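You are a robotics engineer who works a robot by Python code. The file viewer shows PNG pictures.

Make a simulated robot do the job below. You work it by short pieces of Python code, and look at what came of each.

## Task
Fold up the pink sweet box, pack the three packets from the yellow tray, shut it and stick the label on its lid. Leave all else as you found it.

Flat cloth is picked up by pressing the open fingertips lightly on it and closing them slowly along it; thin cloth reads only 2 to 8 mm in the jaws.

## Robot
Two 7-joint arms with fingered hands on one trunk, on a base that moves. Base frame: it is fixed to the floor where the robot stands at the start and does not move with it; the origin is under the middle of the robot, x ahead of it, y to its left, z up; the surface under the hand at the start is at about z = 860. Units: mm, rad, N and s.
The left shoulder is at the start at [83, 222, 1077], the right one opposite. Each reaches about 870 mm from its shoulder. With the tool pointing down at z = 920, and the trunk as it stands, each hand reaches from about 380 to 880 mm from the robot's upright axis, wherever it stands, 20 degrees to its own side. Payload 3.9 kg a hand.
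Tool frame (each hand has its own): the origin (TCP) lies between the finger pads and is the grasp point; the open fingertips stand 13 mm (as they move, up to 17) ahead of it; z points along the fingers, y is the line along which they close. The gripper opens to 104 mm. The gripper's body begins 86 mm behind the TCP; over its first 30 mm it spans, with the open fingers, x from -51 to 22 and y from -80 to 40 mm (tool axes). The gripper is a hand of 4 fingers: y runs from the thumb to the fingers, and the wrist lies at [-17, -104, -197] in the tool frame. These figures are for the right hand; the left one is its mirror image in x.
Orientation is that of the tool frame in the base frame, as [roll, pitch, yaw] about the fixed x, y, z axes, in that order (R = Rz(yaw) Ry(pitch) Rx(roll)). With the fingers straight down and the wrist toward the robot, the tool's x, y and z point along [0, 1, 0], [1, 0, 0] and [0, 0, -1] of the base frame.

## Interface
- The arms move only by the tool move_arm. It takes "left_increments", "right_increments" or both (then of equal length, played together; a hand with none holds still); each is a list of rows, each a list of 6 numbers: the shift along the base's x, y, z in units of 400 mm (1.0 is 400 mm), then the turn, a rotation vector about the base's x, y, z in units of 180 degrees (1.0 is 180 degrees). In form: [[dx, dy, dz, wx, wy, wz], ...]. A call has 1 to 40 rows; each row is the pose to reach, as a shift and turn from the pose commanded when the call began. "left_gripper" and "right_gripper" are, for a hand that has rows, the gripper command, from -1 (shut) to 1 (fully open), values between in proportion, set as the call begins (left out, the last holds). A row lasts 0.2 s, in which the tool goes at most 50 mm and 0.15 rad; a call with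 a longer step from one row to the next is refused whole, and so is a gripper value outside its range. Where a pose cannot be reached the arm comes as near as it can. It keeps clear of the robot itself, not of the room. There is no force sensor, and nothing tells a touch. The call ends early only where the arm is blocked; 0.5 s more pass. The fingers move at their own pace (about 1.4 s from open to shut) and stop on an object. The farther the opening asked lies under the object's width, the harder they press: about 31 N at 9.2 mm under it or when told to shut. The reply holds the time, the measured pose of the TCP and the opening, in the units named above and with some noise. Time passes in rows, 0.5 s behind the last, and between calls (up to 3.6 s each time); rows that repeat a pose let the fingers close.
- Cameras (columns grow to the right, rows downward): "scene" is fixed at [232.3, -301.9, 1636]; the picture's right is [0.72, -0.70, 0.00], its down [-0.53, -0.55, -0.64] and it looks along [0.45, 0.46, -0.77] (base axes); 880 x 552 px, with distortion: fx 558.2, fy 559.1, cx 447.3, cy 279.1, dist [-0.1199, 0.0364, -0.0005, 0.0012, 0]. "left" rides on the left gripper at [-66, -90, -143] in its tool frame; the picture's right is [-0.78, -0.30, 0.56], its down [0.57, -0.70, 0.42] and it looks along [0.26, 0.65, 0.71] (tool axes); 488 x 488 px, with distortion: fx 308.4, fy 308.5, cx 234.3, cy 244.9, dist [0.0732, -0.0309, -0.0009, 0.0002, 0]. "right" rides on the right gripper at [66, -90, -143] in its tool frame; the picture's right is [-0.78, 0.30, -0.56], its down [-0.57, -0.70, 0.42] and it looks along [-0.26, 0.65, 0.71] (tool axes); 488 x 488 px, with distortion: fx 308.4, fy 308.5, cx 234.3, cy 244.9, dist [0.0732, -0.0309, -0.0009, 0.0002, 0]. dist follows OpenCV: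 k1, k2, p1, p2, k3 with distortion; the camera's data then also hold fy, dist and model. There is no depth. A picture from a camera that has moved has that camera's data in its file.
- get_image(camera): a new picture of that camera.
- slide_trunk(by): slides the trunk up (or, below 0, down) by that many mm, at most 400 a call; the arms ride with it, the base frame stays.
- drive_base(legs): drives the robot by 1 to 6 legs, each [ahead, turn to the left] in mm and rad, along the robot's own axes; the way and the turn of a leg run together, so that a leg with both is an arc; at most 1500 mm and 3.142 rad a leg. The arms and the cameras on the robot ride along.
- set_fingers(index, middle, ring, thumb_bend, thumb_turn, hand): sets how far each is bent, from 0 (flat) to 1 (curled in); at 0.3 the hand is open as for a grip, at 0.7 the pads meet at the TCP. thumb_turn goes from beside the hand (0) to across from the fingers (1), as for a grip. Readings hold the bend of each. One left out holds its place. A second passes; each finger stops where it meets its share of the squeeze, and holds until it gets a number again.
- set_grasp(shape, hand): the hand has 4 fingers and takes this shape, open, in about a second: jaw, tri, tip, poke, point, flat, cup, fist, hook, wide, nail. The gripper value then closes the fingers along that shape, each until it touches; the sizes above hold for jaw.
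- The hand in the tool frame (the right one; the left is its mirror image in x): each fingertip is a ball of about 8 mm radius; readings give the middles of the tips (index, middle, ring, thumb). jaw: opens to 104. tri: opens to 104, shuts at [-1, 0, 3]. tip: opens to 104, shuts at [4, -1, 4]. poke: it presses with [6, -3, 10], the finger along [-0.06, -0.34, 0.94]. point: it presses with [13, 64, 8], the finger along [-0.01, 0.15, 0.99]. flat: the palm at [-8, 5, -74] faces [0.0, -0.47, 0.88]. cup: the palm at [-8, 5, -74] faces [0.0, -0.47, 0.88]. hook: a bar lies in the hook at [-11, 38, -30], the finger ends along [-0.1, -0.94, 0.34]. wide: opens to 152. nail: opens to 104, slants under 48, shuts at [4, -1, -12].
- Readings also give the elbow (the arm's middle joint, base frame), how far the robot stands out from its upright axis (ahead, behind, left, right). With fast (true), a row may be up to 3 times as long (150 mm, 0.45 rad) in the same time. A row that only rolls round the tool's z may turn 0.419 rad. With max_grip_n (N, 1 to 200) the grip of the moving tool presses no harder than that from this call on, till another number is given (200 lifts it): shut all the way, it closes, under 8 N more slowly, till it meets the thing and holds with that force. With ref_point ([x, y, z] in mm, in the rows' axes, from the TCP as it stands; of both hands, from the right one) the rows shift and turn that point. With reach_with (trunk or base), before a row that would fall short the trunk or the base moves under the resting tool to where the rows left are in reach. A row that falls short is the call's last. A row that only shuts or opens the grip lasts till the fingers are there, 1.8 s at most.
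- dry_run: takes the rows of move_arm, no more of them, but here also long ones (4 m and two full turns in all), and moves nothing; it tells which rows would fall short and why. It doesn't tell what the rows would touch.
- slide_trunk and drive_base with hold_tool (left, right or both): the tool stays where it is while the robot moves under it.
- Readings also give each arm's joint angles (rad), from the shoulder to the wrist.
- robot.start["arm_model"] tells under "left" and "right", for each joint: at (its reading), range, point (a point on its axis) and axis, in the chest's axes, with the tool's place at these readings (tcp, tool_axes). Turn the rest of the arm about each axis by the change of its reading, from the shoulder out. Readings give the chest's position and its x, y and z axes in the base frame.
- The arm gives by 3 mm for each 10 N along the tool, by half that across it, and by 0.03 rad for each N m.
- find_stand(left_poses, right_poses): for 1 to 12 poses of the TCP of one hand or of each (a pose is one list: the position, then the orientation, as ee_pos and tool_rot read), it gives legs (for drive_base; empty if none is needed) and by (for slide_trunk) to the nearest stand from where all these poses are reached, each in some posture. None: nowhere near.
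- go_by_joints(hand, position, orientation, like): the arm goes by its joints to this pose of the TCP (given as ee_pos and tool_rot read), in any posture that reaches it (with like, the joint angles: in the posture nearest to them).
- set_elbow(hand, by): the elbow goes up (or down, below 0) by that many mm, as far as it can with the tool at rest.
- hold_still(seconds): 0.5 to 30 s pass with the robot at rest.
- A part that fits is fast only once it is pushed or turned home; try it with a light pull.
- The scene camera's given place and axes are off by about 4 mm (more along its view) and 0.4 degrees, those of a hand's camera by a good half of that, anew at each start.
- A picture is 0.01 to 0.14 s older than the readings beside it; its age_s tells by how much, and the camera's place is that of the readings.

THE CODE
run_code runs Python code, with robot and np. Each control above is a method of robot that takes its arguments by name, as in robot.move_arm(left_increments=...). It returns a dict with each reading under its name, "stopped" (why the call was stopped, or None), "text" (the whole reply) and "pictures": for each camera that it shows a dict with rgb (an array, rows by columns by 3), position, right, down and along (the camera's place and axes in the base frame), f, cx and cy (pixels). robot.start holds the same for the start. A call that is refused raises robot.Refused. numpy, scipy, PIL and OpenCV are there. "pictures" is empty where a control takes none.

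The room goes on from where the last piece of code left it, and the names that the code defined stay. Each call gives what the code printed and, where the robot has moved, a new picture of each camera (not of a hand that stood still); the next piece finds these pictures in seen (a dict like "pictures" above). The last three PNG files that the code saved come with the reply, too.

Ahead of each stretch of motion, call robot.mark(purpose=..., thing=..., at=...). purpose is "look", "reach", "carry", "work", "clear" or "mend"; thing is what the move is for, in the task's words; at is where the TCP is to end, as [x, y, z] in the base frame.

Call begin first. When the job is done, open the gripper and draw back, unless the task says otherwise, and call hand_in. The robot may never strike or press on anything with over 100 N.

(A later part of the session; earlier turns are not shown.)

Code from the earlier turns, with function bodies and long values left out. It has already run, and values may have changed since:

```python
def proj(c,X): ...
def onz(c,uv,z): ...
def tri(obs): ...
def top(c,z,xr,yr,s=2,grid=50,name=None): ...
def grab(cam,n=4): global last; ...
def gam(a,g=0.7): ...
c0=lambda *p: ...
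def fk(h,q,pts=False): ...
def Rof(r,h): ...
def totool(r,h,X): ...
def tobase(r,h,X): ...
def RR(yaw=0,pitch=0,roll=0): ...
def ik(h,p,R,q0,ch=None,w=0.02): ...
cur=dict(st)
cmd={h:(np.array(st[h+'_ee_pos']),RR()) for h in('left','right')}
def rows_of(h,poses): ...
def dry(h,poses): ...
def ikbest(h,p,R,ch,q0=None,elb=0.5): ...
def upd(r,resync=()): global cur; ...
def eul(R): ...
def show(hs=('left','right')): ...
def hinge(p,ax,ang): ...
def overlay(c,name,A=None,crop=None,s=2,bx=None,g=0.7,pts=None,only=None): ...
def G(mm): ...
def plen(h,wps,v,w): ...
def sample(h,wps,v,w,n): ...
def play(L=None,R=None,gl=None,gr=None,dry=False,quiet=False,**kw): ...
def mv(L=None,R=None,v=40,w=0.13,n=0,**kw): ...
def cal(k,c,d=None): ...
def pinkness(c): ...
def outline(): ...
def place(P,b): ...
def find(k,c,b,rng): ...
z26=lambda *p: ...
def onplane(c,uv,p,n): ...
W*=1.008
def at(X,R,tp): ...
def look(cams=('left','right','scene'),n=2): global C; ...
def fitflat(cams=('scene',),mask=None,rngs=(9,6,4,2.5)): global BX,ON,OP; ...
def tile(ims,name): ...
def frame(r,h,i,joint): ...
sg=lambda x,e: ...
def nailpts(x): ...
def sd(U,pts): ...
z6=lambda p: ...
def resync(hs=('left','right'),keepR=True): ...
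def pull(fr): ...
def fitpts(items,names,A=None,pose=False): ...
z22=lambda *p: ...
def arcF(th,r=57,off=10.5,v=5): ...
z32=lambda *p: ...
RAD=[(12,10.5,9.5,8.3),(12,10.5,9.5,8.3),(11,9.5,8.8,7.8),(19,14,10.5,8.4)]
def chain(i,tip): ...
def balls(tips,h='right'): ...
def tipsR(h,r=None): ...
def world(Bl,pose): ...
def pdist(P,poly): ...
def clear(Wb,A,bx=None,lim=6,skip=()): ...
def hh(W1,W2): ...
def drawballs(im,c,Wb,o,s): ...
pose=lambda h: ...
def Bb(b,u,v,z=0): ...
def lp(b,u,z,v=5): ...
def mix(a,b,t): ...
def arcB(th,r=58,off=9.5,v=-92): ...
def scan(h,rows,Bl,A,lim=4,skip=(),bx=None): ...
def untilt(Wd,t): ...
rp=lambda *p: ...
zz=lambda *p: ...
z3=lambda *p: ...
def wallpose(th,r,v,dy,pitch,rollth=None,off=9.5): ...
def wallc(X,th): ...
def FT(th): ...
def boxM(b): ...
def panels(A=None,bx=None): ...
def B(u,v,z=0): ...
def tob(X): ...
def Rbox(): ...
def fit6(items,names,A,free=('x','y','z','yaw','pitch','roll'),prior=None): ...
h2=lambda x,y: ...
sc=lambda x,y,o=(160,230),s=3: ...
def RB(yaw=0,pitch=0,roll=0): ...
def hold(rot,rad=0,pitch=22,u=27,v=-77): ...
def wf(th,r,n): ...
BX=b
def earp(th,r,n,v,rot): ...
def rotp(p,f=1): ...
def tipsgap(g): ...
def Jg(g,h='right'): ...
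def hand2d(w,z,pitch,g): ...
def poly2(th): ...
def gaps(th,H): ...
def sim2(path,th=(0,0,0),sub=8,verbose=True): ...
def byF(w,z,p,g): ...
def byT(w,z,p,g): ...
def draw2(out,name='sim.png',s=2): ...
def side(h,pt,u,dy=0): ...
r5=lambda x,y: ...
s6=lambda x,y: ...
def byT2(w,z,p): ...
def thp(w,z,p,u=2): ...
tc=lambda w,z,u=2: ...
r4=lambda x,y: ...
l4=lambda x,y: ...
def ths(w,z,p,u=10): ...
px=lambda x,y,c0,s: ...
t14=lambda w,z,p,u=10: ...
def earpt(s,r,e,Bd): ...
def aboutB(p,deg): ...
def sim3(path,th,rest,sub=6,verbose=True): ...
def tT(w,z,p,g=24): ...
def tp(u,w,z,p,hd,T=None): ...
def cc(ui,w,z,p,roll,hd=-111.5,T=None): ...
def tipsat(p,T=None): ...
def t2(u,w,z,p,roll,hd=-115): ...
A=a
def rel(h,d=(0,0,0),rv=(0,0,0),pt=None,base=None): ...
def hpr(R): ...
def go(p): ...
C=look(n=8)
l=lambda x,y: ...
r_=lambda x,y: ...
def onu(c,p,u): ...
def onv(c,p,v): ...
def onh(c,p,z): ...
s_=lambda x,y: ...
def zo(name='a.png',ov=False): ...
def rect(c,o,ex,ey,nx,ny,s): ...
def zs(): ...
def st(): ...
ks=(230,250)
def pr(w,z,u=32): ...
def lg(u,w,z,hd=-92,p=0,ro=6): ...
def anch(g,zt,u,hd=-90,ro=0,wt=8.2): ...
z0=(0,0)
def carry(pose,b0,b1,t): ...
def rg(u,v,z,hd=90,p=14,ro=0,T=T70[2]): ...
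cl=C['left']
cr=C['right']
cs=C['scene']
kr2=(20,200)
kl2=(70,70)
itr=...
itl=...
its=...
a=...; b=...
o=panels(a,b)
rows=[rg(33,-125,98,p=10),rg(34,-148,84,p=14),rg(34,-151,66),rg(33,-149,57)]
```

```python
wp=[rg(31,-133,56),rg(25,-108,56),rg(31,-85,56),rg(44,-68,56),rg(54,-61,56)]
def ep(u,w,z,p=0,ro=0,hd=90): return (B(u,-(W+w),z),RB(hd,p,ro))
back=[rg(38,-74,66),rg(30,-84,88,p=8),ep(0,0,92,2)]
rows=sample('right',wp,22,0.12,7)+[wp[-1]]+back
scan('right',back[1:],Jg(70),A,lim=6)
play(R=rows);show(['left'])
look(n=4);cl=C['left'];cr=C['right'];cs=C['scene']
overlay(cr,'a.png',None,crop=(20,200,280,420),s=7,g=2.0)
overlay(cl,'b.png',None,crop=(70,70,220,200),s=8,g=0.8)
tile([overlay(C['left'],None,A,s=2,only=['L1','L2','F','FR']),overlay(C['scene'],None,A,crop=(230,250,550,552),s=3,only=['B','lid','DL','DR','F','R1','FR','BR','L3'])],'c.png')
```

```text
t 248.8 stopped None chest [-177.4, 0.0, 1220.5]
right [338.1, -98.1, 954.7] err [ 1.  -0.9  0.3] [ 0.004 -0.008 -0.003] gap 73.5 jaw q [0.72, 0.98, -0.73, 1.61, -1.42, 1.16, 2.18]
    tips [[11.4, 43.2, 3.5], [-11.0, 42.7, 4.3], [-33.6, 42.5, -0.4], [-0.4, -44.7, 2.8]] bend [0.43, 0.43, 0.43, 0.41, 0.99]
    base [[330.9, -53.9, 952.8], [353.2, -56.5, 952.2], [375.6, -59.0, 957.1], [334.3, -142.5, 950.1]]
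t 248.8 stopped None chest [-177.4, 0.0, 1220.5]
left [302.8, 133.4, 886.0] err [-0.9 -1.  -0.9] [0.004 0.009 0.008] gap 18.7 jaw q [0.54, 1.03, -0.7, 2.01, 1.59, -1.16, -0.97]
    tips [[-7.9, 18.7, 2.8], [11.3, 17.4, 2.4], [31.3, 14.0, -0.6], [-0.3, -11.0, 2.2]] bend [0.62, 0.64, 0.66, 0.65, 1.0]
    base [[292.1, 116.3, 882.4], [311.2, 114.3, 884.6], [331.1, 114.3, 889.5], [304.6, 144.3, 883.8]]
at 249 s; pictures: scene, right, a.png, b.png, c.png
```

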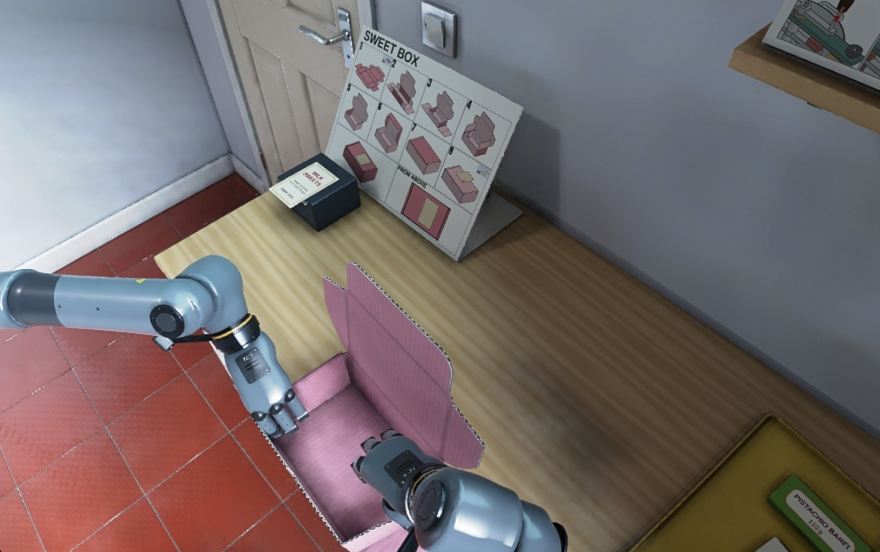

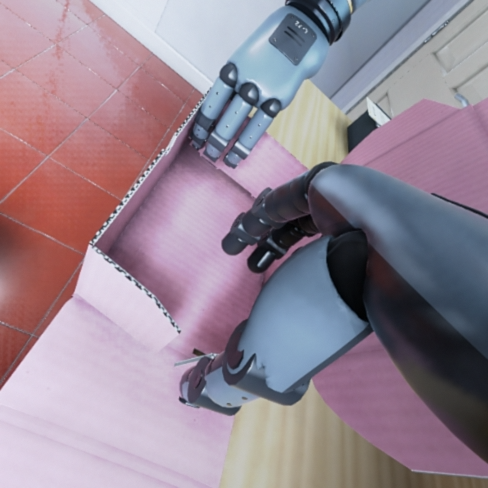

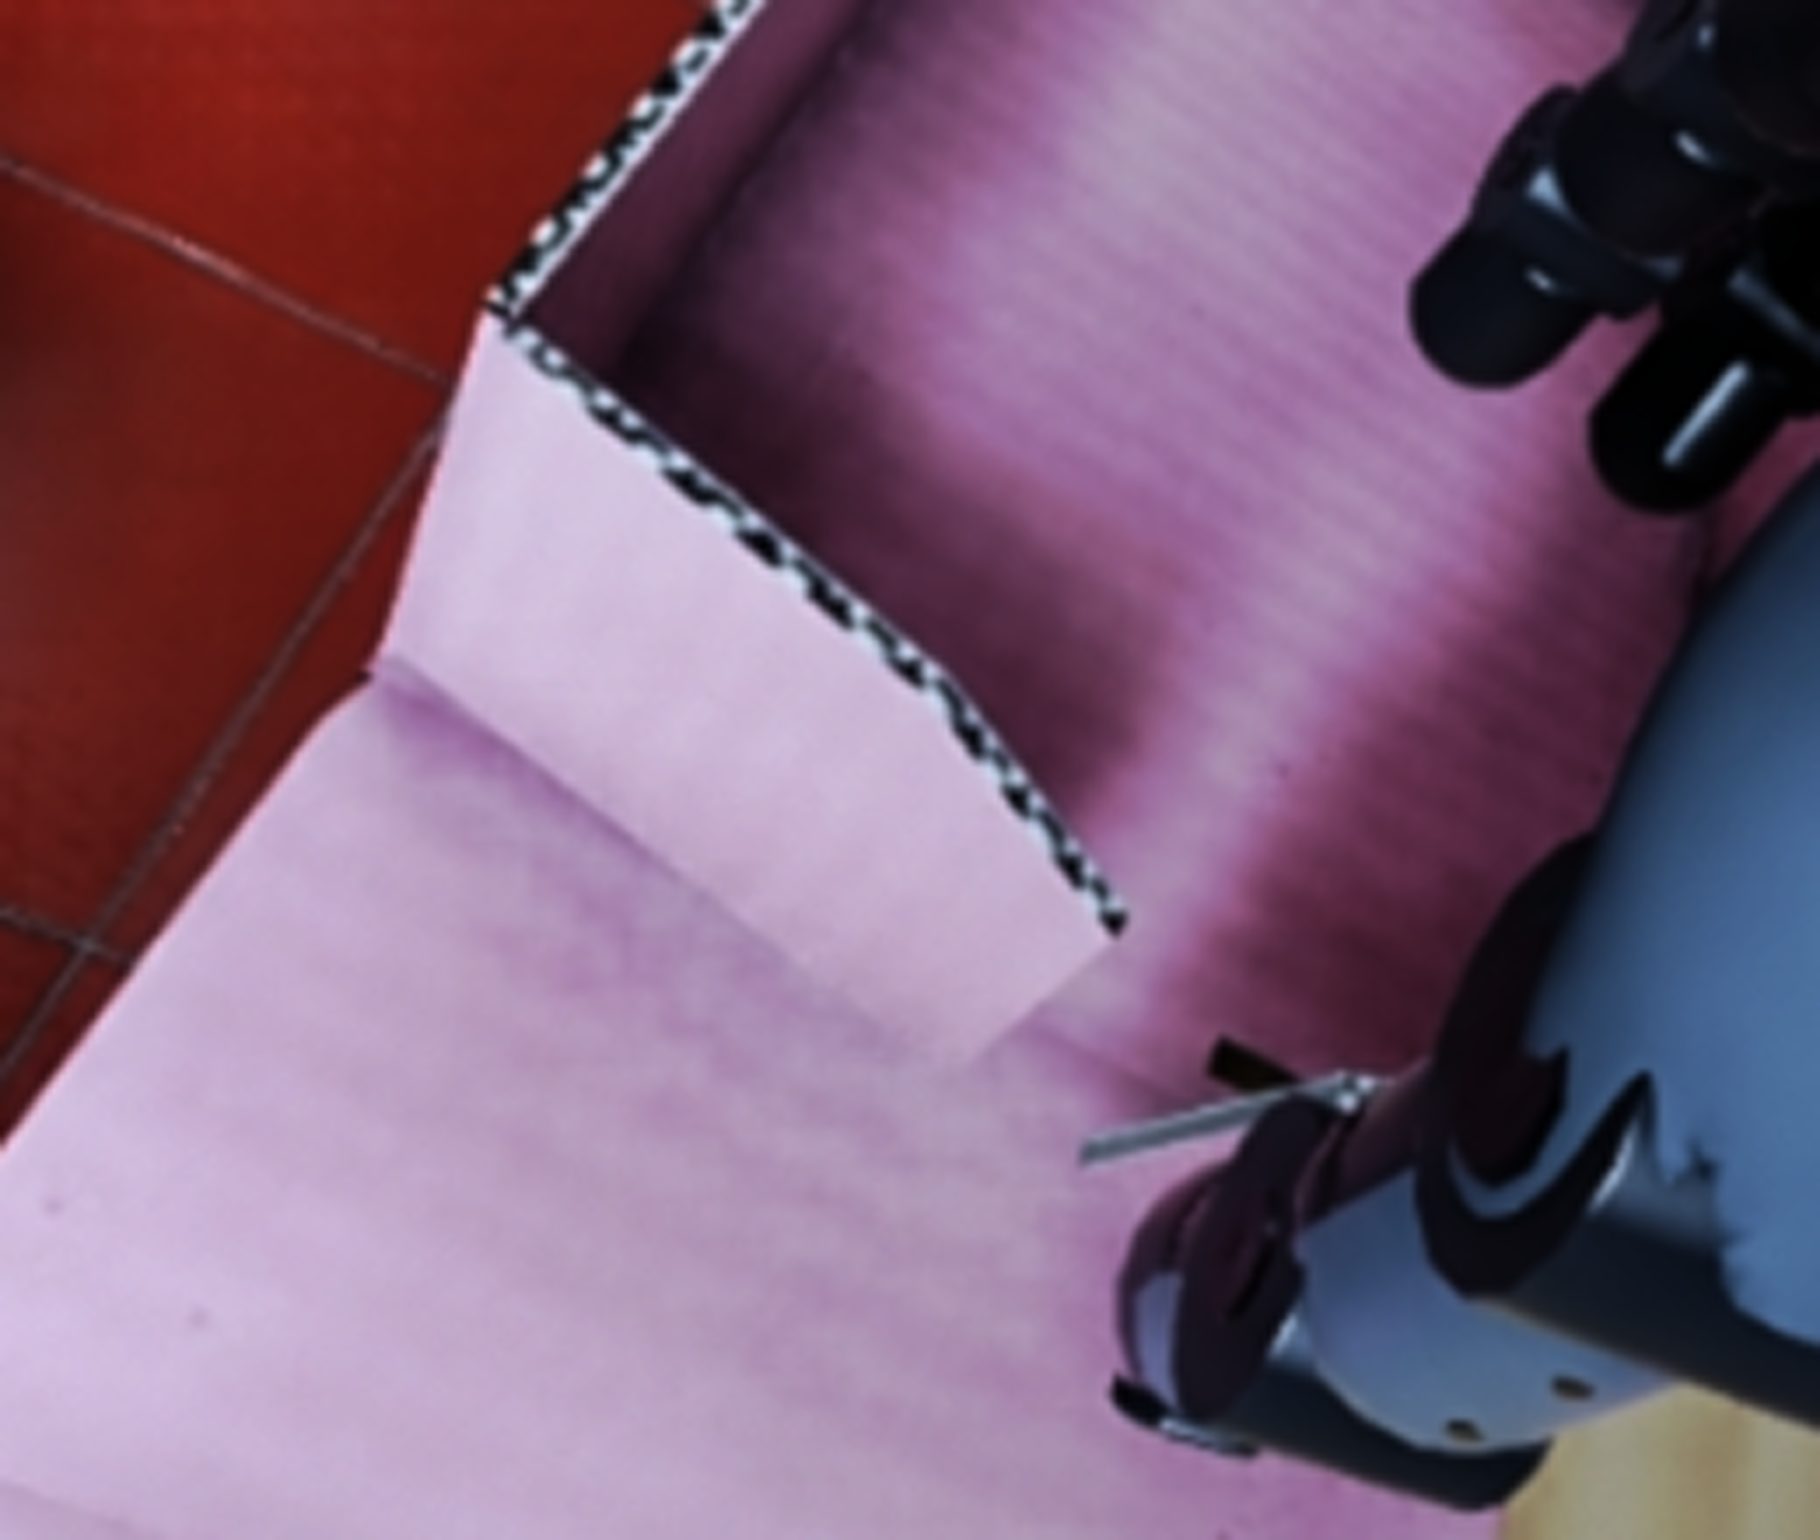

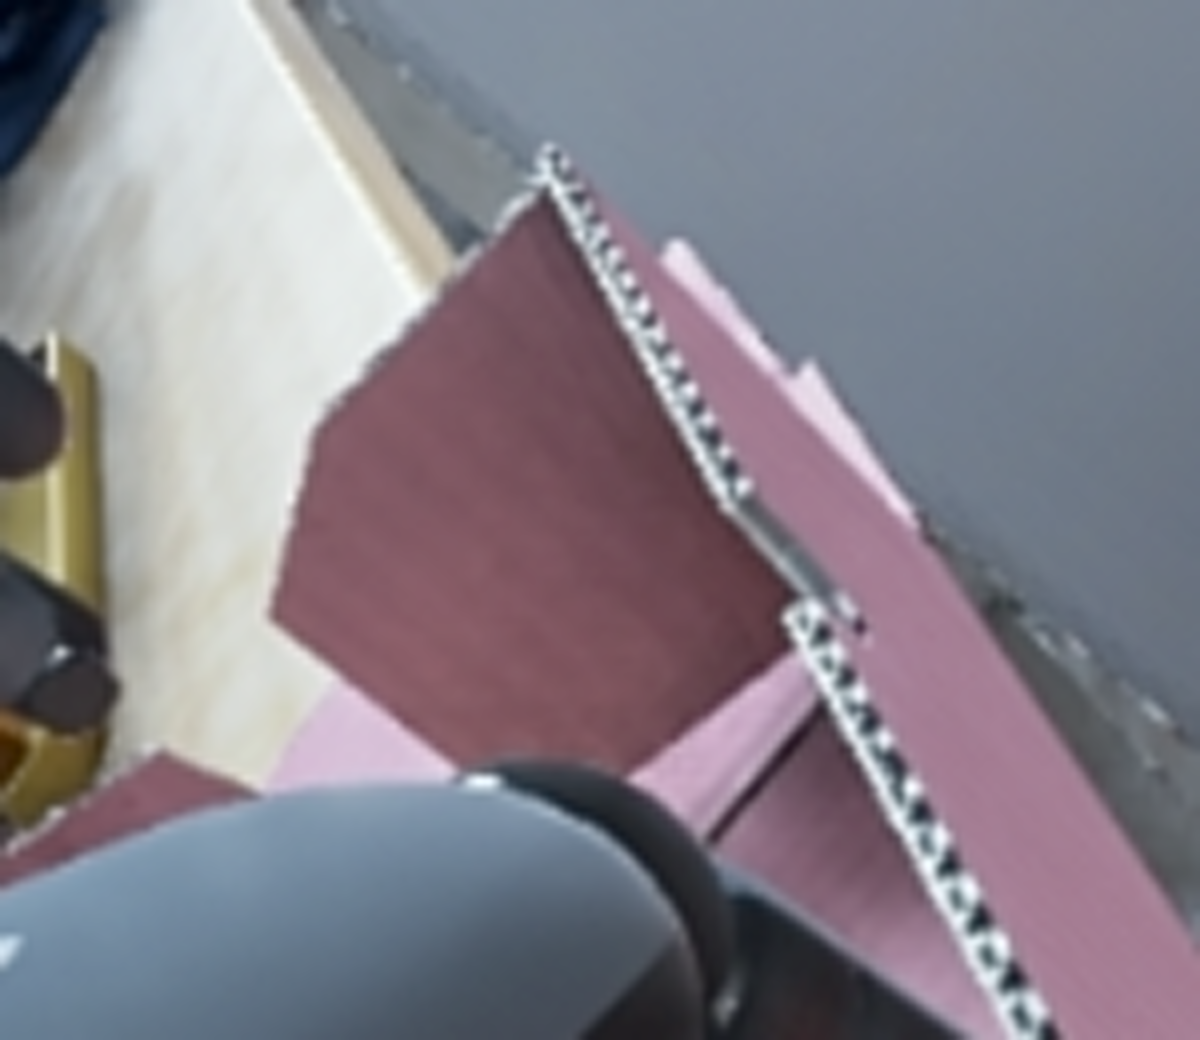

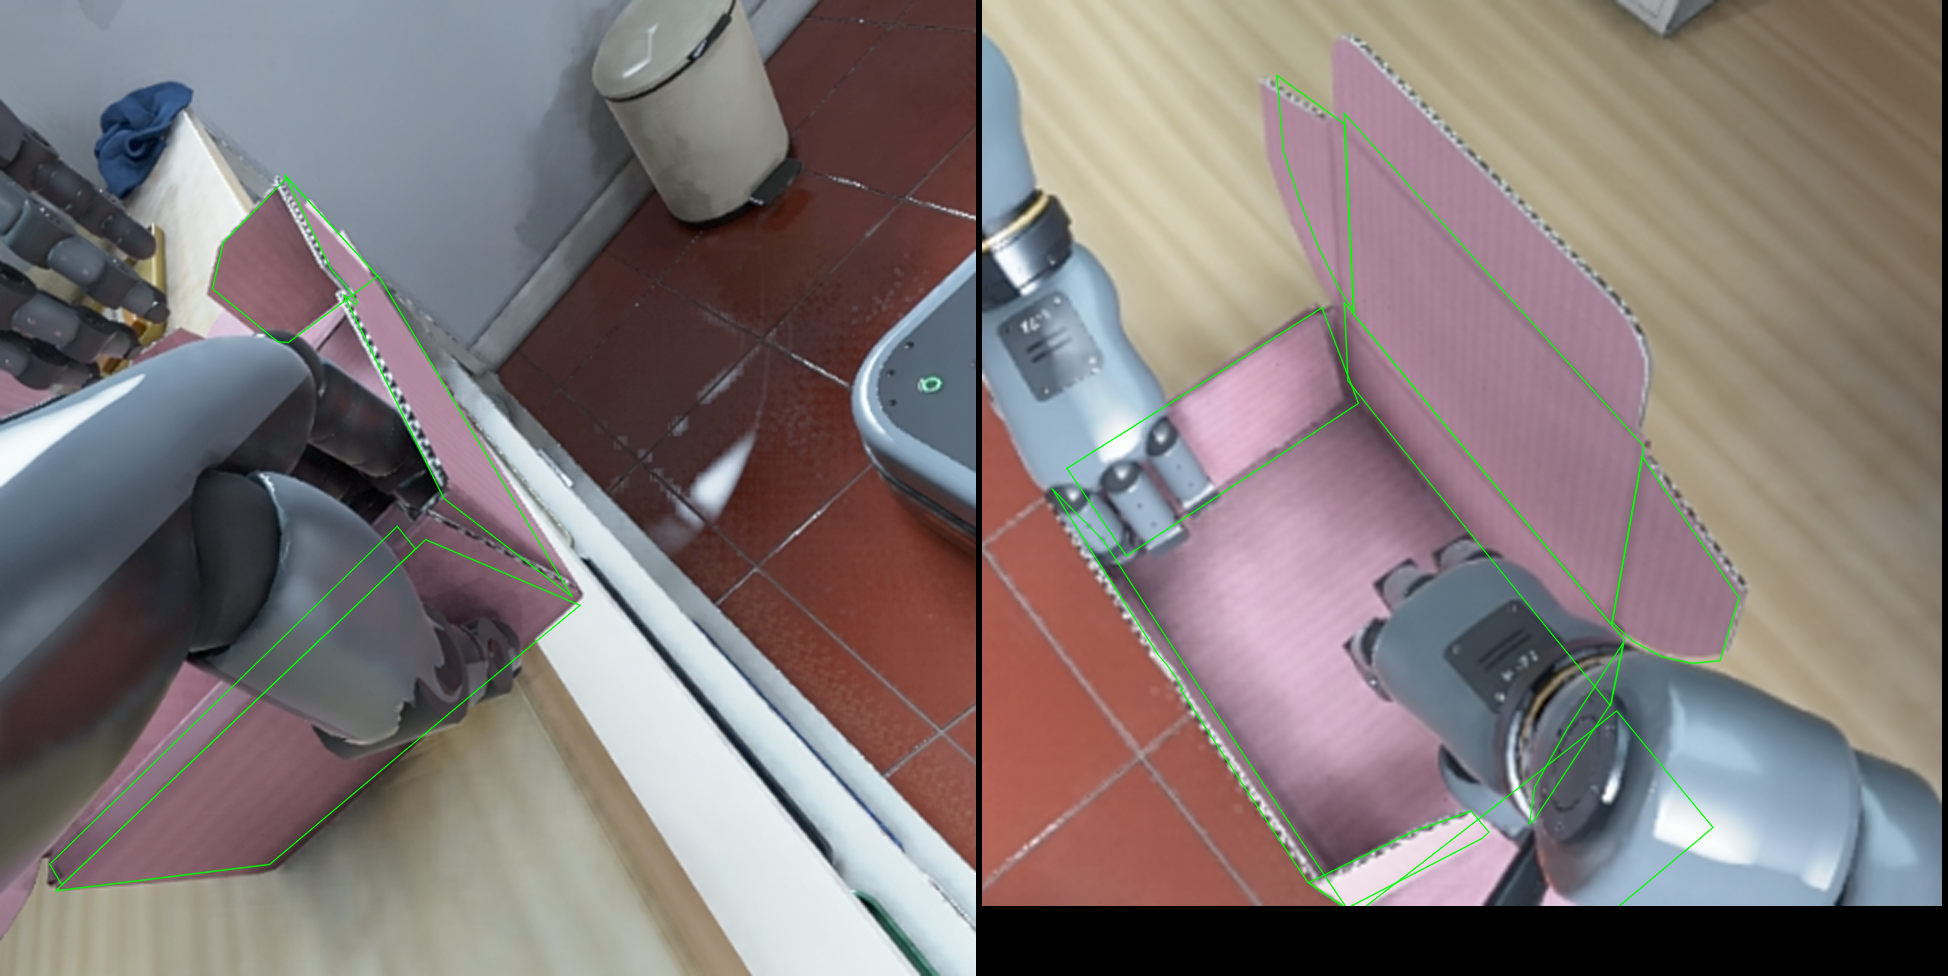

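```python
itr=[(cr,'F',8,px(502,302,kr2,7)),(cr,'FR',3,px(1118,925,kr2,7)),(cr,'FR',4,px(930,680,kr2,7)),(cr,'FR',2,px(970,1062,kr2,7)),(cr,'BR',3,px(1345,1083,kr2,7)),(cr,'BR',2,px(1083,1152,kr2,7)),(cr,'F',0,px(378,668,kr2,7))]
itl=[(cl,'F',8,px(549,155,kl2,8)),(cl,'FR',3,px(270,617,kl2,8)),(cl,'FR',4,px(314,428,kl2,8)),(cl,'BR',3,px(162,750,kl2,8)),(cl,'R1',1,px(808,360,kl2,8)),(cl,'L1',0,px(582,597,z0,2)),(cl,'L1',2,px(50,885,z0,2)),(cl,'L1',3,px(275,868,z0,2)),(cl,'F',2,px(444,487,z0,2))]
its=[(cs,'DL',5,px(1262-982,77,ks,3)),(cs,'DR',5,px(1749-982,586,ks,3)),(cs,'DR',4,px(1729-982,650,ks,3)),(cs,'F',8,px(1318-982,878,ks,3))]
a,b=fit6(itr+itl+its,['F','B','lid','L1','FR','BR'],A,free=('x','y','z','yaw','pitch','roll'),prior={'lid':(-1,1.5)})
BX.update(x=b['x'],y=b['y'],yaw=b['yaw']);A.update(a);st()
o=panels(a,b)
print(tob(o['FR'][2:4]).round(1),tob(o['BR'][2:4]).round(1))
print('r only',onh(cr,itr[3][3],14.5).round(1),onh(cr,itr[5][3],15).round(1),onh(cr,px(1218,1037,kr2,7),1).round(1),onh(cr,px(1207,1072,kr2,7),1).round(1))
# camera check with the right index tip and thumb
print(proj(cr,tobase(cur,'right',cur['right_fingertips'])).round(1),px(1485,312,kr2,7),px(1666,440,kr2,7))
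```

```text
{'F': 83.2, 'B': 82.8, 'lid': -0.8, 'L1': 88.4, 'FR': 76.5, 'BR': 74.2} {'x': 348.3, 'y': 17.4, 'z': 862.7, 'yaw': -4.1, 'pitch': -0.2, 'roll': 0.1} res [2.6 0.7 4.  0.4 0.3 0.6 6.3 1.7 1.6 1.1 1.4 2.2 0.9 2.9 2.6 1.1 3.2 1.
 1.2 1.4]
L [[-63.1, -20.7, 20.0], [-44.0, -21.3, 22.2], [-24.1, -19.9, 27.1], [-52.7, 8.1, 21.4]] 
R [[-12.3, -187.7, 90.4], [10.1, -188.7, 89.8], [32.6, -189.7, 94.7], [-2.6, -275.8, 87.7]]
[[  -6.9 -128.    14.5]
 [ -12.3 -128.    57.7]] [[   7.6 -130.7   14.9]
 [  12.9 -130.8   58.1]]
r only [  -6.9 -128.2   14.5] [   7.8 -131.    15. ] [  23.3 -107.6    1. ] [  23.5 -111.8    1. ]
[[233.7 244. ]
 [258.3 263.7]
 [287.2 279.5]
 [200.  386.2]] (231.71428571428572, 244.14285714285714) (257.57142857142856, 262.42857142857144)
at 249 s; pictures: none, as the robot has not moved
```

```python
u0=0.3
rows=[ep(u0+.5,2,z,1) for z in (70,46,28,20.5)]+[ep(u0+.3,1.5,20.3,0)]
scan('right',rows,Jg(44),A,lim=3)
robot.mark(purpose='reach',thing='pink sweet box: both right ears',at=[float(x) for x in ep(u0,-4.5,20.3)[0].round()])
play(R=rows,gr=44)
look(n=3);cr=C['right']
tips=tobase(cur,'right',cur['right_fingertips']);print(tob(tips).round(1))
overlay(cr,'a.png',A,crop=(120,240,300,420),s=7,g=1.3,only=['FR','BR'],pts=tips)
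```

```text
t 250.3 stopped None chest [-177.2, 0.3, 1220.5]
right [341.2, -98.9, 883.9] err [0.6 0.4 1.2] [-0.004  0.    -0.002] gap 43.9 jaw q [0.68, 0.9, -0.81, 1.5, -1.47, 1.11, 2.07]
    tips [[9.0, 29.7, 4.3], [-10.9, 30.2, 3.8], [-32.2, 29.8, -0.3], [-0.4, -31.5, 2.1]] bend [0.53, 0.53, 0.53, 0.54, 1.0]
    base [[334.4, -68.6, 879.5], [354.3, -69.6, 880.0], [375.5, -71.5, 884.1], [339.3, -130.4, 881.9]]
[[  -7.8  -86.8   17.1]
 [  12.1  -86.3   17.6]
 [  33.4  -86.7   21.7]
 [   1.5 -148.    19.5]]
at 250 s; pictures: scene, right, a.png
```

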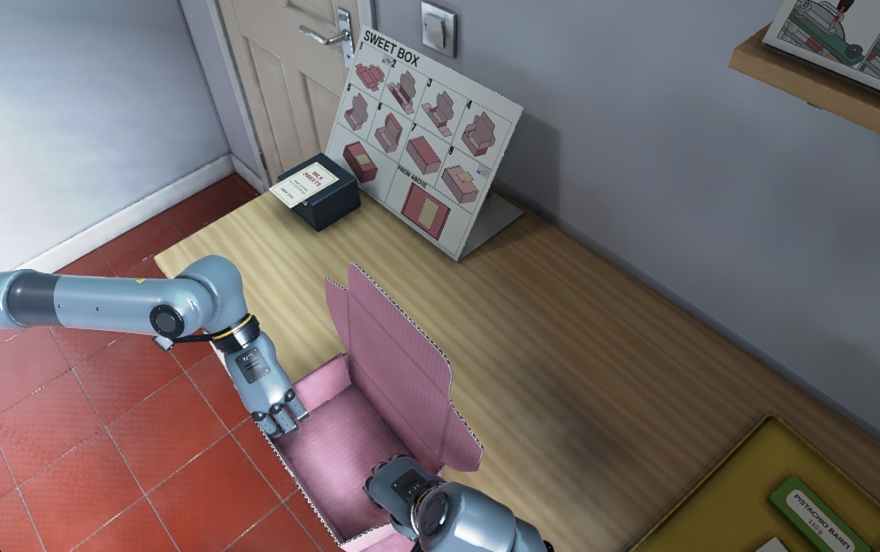

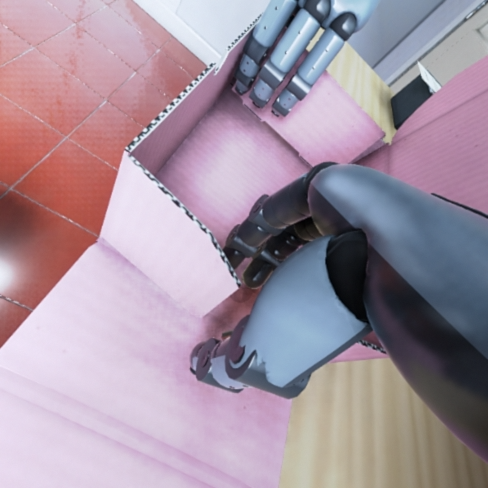

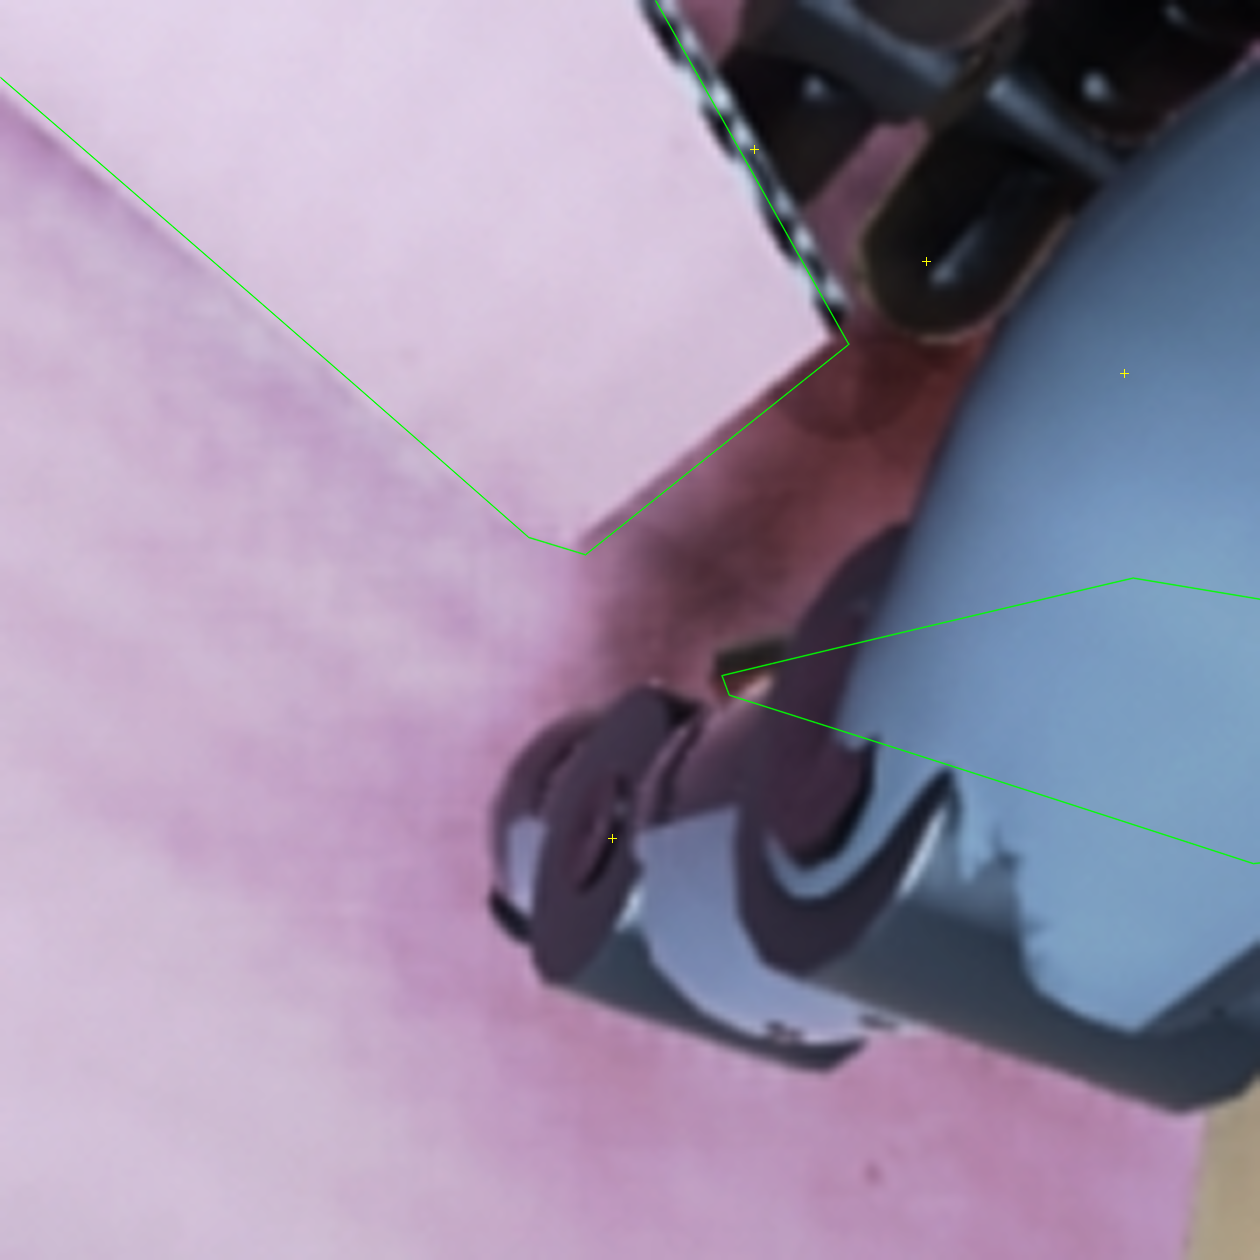

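```python
rows=[ep(0,0.5,19.6),ep(-0.4,-2,19.6),ep(-0.5,-4.5,19.6),ep(-0.5,-4.5,19.6),ep(-0.5,-4.5,19.6)]
play(R=rows,gr=0,max_grip_n=20)
look(n=3);cr=C['right']
tips=tobase(cur,'right',cur['right_fingertips']);print(tob(tips).round(1))
aa=dict(A);aa.update(FR=90,BR=90)
tile([overlay(cr,None,aa,crop=(100,130,400,420),s=4,g=1.3,only=['FR','BR'],pts=tips),overlay(C['left'],None,aa,crop=(50,70,190,200),s=5,only=['FR','BR'])],'a.png')
```

```text
t 252.5 stopped None chest [-177.2, 0.2, 1220.5]
right [341.4, -93.5, 882.5] err [ 1.5 -0.3  0.5] [-0.002 -0.002 -0.002] gap 1.8 jaw q [0.69, 0.89, -0.82, 1.5, -1.48, 1.1, 2.08]
    tips [[7.3, 3.3, 3.8], [-11.4, 4.6, 4.1], [-30.7, 4.2, 0.5], [0.4, -14.6, 3.7]] bend [0.71, 0.71, 0.71, 0.65, 1.0]
    base [[334.4, -89.7, 878.7], [353.1, -89.8, 878.4], [372.3, -91.6, 882.1], [339.9, -108.0, 878.8]]
[[  -6.3 -107.8   16.3]
 [  12.4 -106.5   16. ]
 [  31.7 -106.9   19.7]
 [   0.5 -125.7   16.4]]
at 253 s; pictures: scene, right, a.png
```

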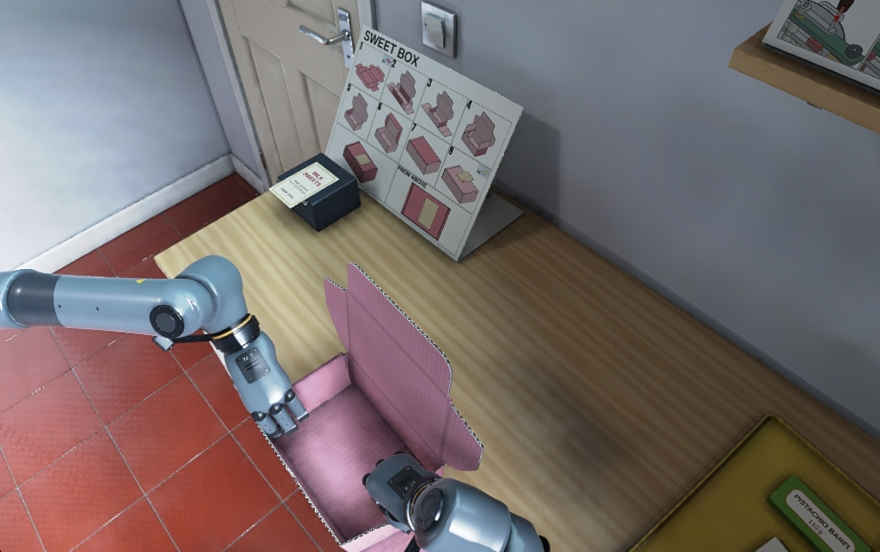

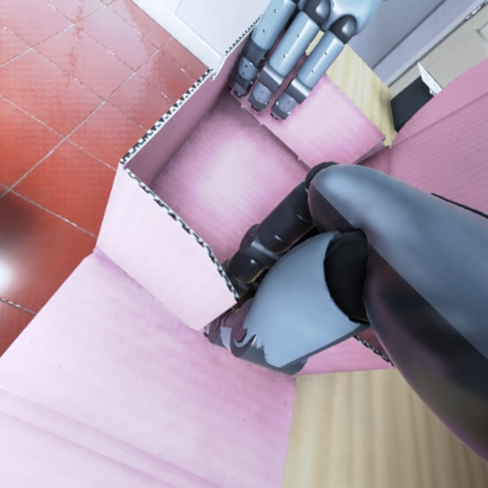

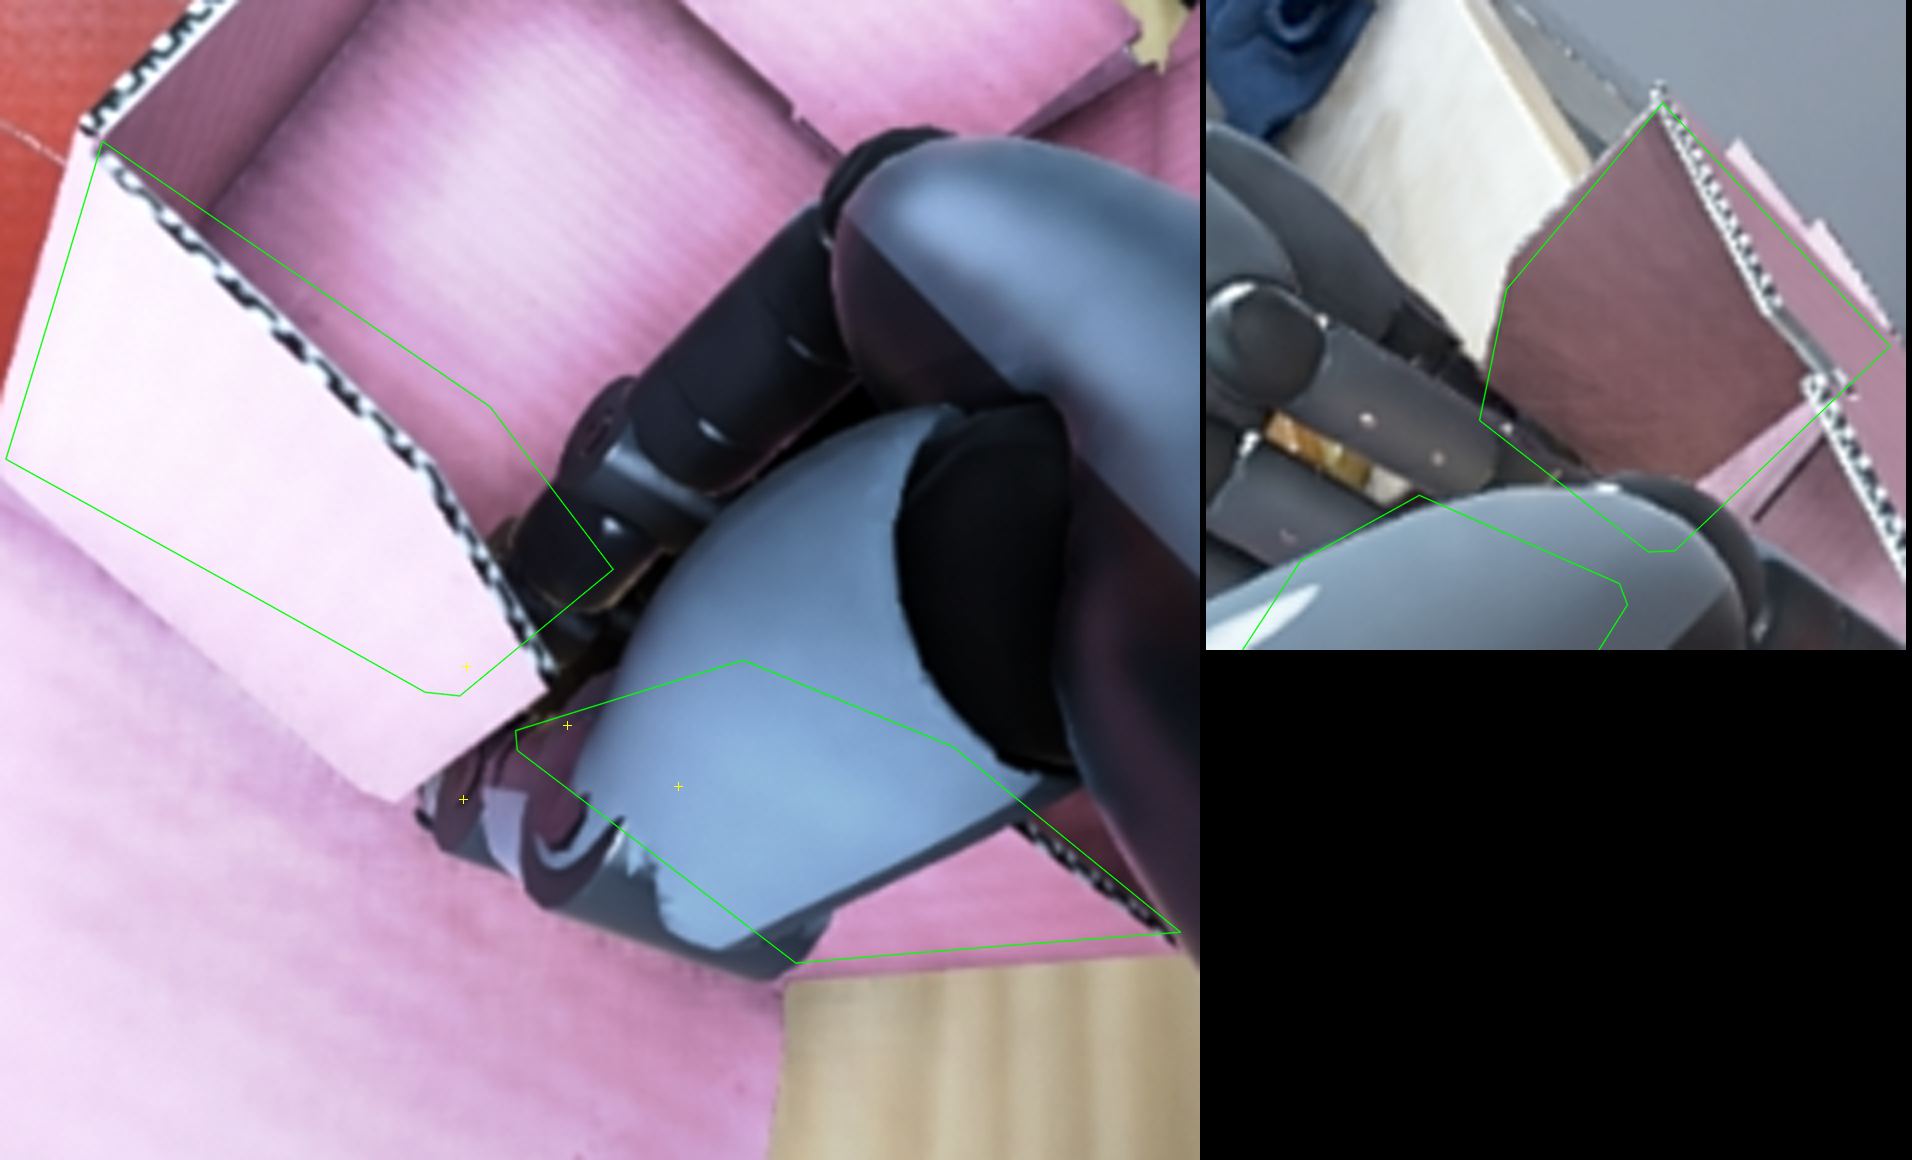

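```python
rows=[ep(-0.5,-2,19.6),ep(-0.7,1.5,19.6),ep(-1,2,19.6),ep(-3,1.5,19.6),ep(-3.2,-2,19.6),ep(-2.8,-6,19.6),ep(-2.6,-8,19.6)]
play(R=rows,gr=14)
look(n=3);cr=C['right']
tips=tobase(cur,'right',cur['right_fingertips']);print(tob(tips).round(1))
tile([overlay(cr,None,aa,crop=(100,130,400,420),s=4,g=1.3,only=['FR','BR'],pts=tips),overlay(C['left'],None,aa,crop=(50,70,190,200),s=5,only=['FR','BR'])],'a.png')
```

```text
t 254.6 stopped None chest [-177.2, 0.2, 1220.5]
right [337.3, -89.5, 883.1] err [-0.8  0.1  1.1] [-0.002 -0.002 -0.002] gap 12.6 jaw q [0.69, 0.89, -0.82, 1.51, -1.49, 1.1, 2.1]
    tips [[7.9, 14.3, 3.7], [-10.6, 14.3, 4.1], [-30.5, 14.8, 1.3], [-0.3, -15.6, 2.8]] bend [0.66, 0.66, 0.64, 0.65, 1.0]
    base [[330.5, -74.7, 879.4], [348.9, -76.0, 879.0], [368.8, -77.0, 881.8], [336.5, -105.1, 880.3]]
[[ -11.3  -93.1   17. ]
 [   7.2  -93.1   16.6]
 [  27.1  -92.6   19.4]
 [  -3.1 -123.    17.9]]
at 255 s; pictures: scene, right, a.png
```

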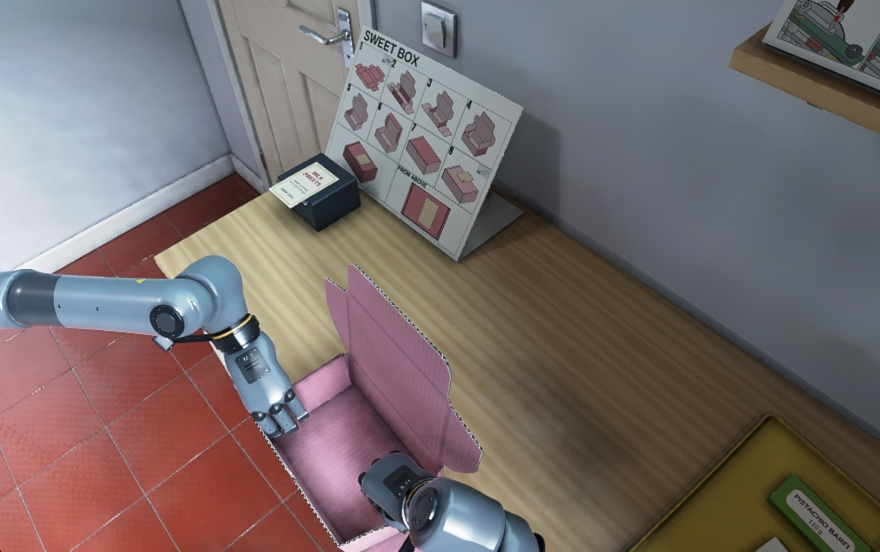

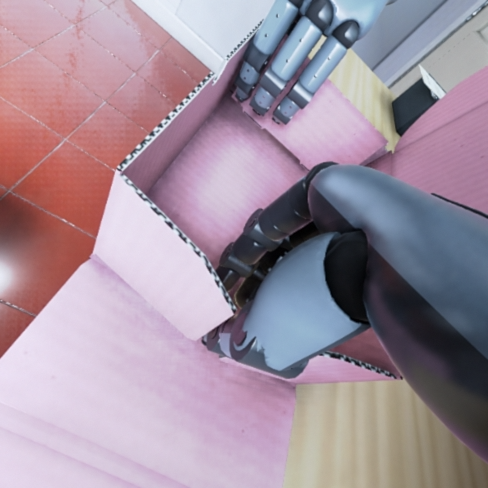

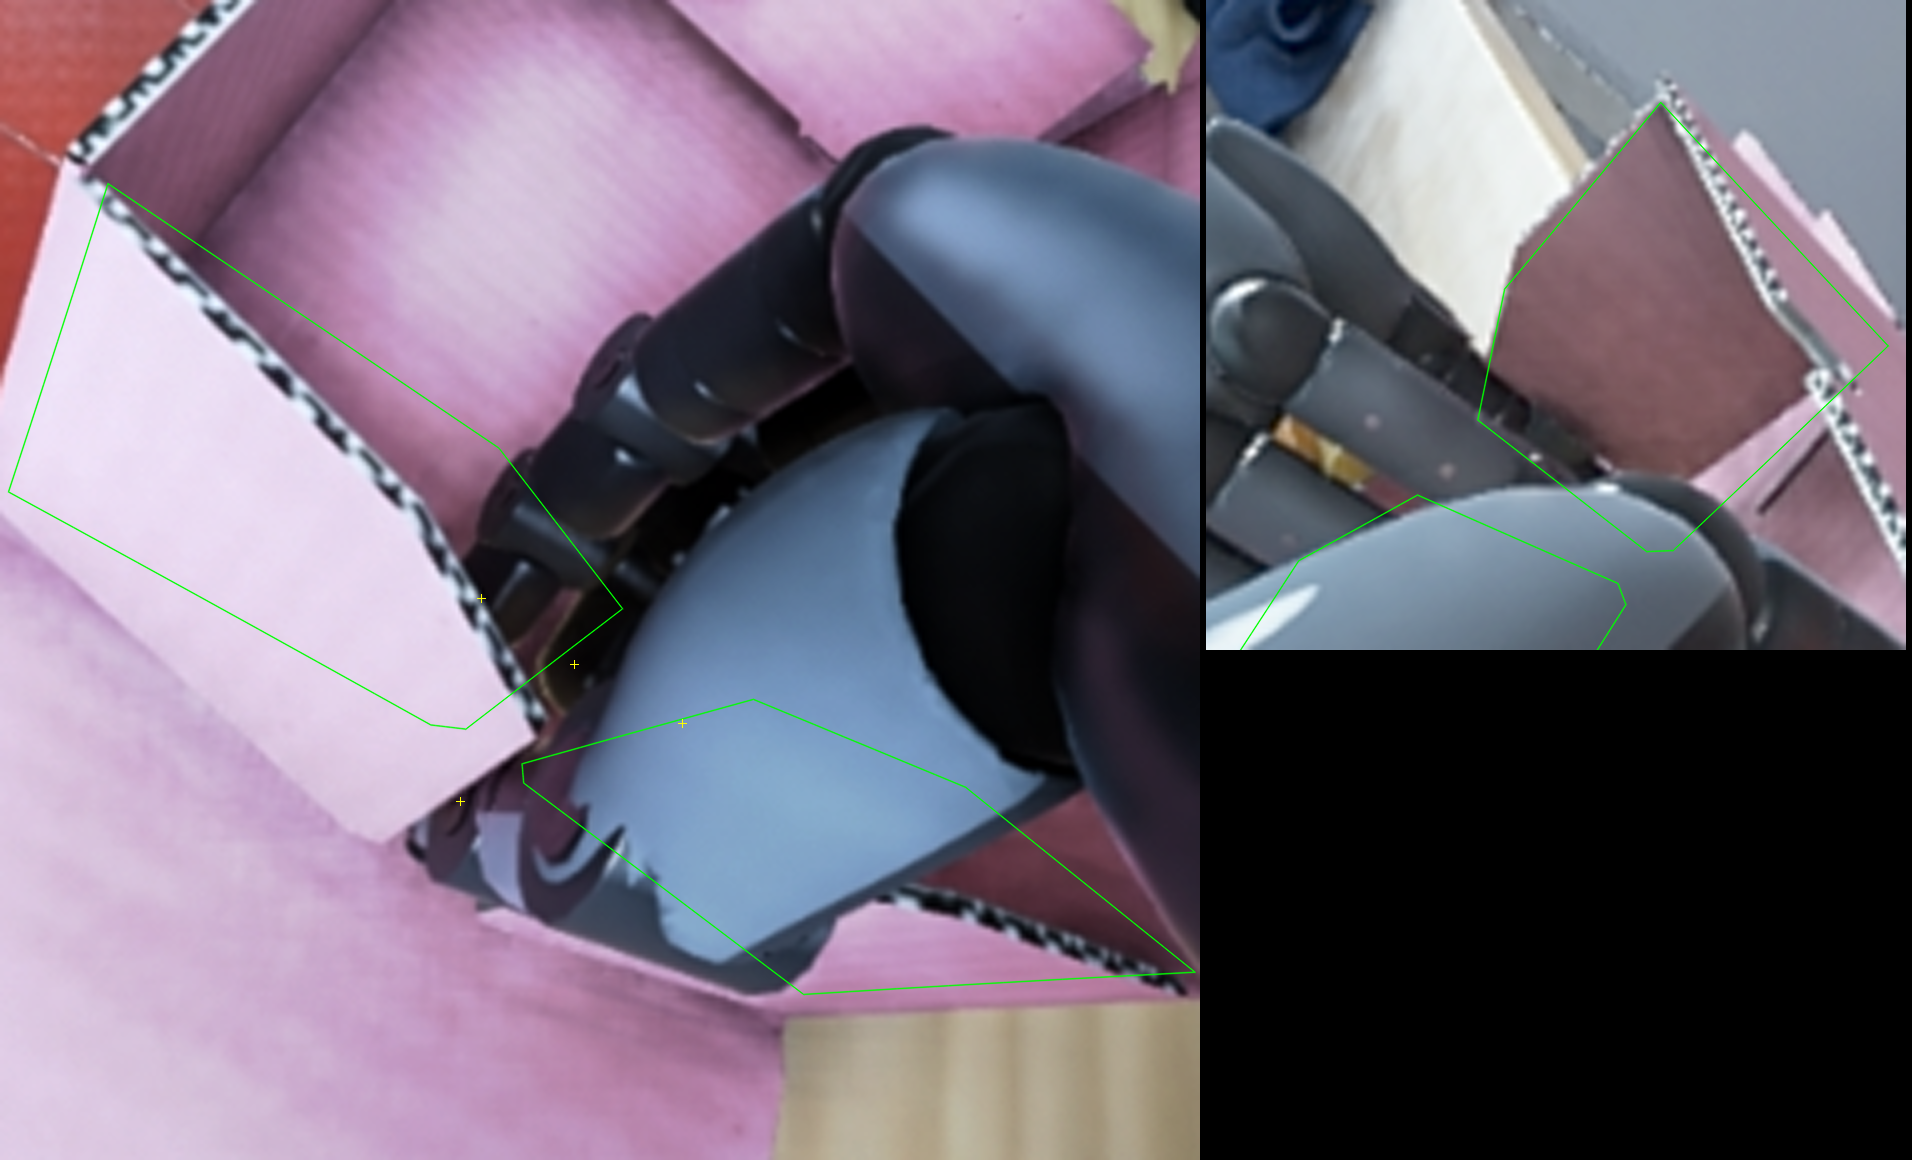

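```python
BX.update(x=346.6,yaw=-4.8)
rows=[ep(-2.5,-2,20),ep(-2,3,21),ep(7,4,22,0,-3),ep(15,3,21.5,0,-5)]
fin=[ep(15,0,21,0,-5),ep(15,-3,21,0,-5)]
aa=dict(A);aa.update(B=90,lid=-1,BR=90,F=83)
print(clear(world(Jg(2),ep(13.8,-3,13.5,0,-5)),aa,None,14),tipsat(fin[-1],tipsgap(2)).round(1))
robot.mark(purpose='mend',thing='pink sweet box: right back ear, to stand the back wall upright',at=[float(x) for x in fin[-1][0].round()])
play(R=rows,gr=44,quiet=True)
play(R=fin+[fin[-1]]*3,gr=0,max_grip_n=20)
look(n=3);cr=C['right']
tips=tobase(cur,'right',cur['right_fingertips']);print(tob(tips).round(1))
aa=dict(A);aa.update(BR=90)
tile([overlay(cr,None,aa,s=2,g=1.3,only=['FR','BR','F','B','L3','R1'],pts=tips),overlay(C['left'],None,aa,s=2,only=['FR','BR','F','L1'])],'a.png')
```

```text
{'base': ('indexT', -0.5), 'FR': ('thumb1', 9.5), 'BR': ('indexT', -1.6), 'R1': ('thumbT', 1.1), 'table': ('indexT', 2.9)} [[   8.3 -103.9   16.3]
 [  26.3 -103.9   17.9]
 [  45.  -103.9   23.6]
 [  15.3 -122.    18. ]]
t 257.4 stopped None chest [-177.2, 0.2, 1220.5]
right [352.3, -93.6, 883.9] err [0.2 2.3 0.5] [ 0.002  0.001 -0.003] gap 12.5 jaw q [0.67, 0.91, -0.81, 1.53, -1.52, 1.04, 2.07]
    tips [[7.8, 10.5, 4.1], [-11.1, 10.2, 2.9], [-29.9, 11.3, 0.1], [-0.1, -18.2, 3.6]] bend [0.67, 0.68, 0.68, 0.63, 1.0]
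    base [[345.8, -82.5, 879.2], [364.4, -84.4, 882.0], [383.0, -84.9, 886.4], [351.1, -111.8, 880.3]]
[[   7.6  -99.6   16.8]
 [  26.3  -99.9   19.6]
 [  44.8  -98.9   24. ]
 [  15.3 -128.3   17.9]]
at 258 s; pictures: scene, right, a.png
```

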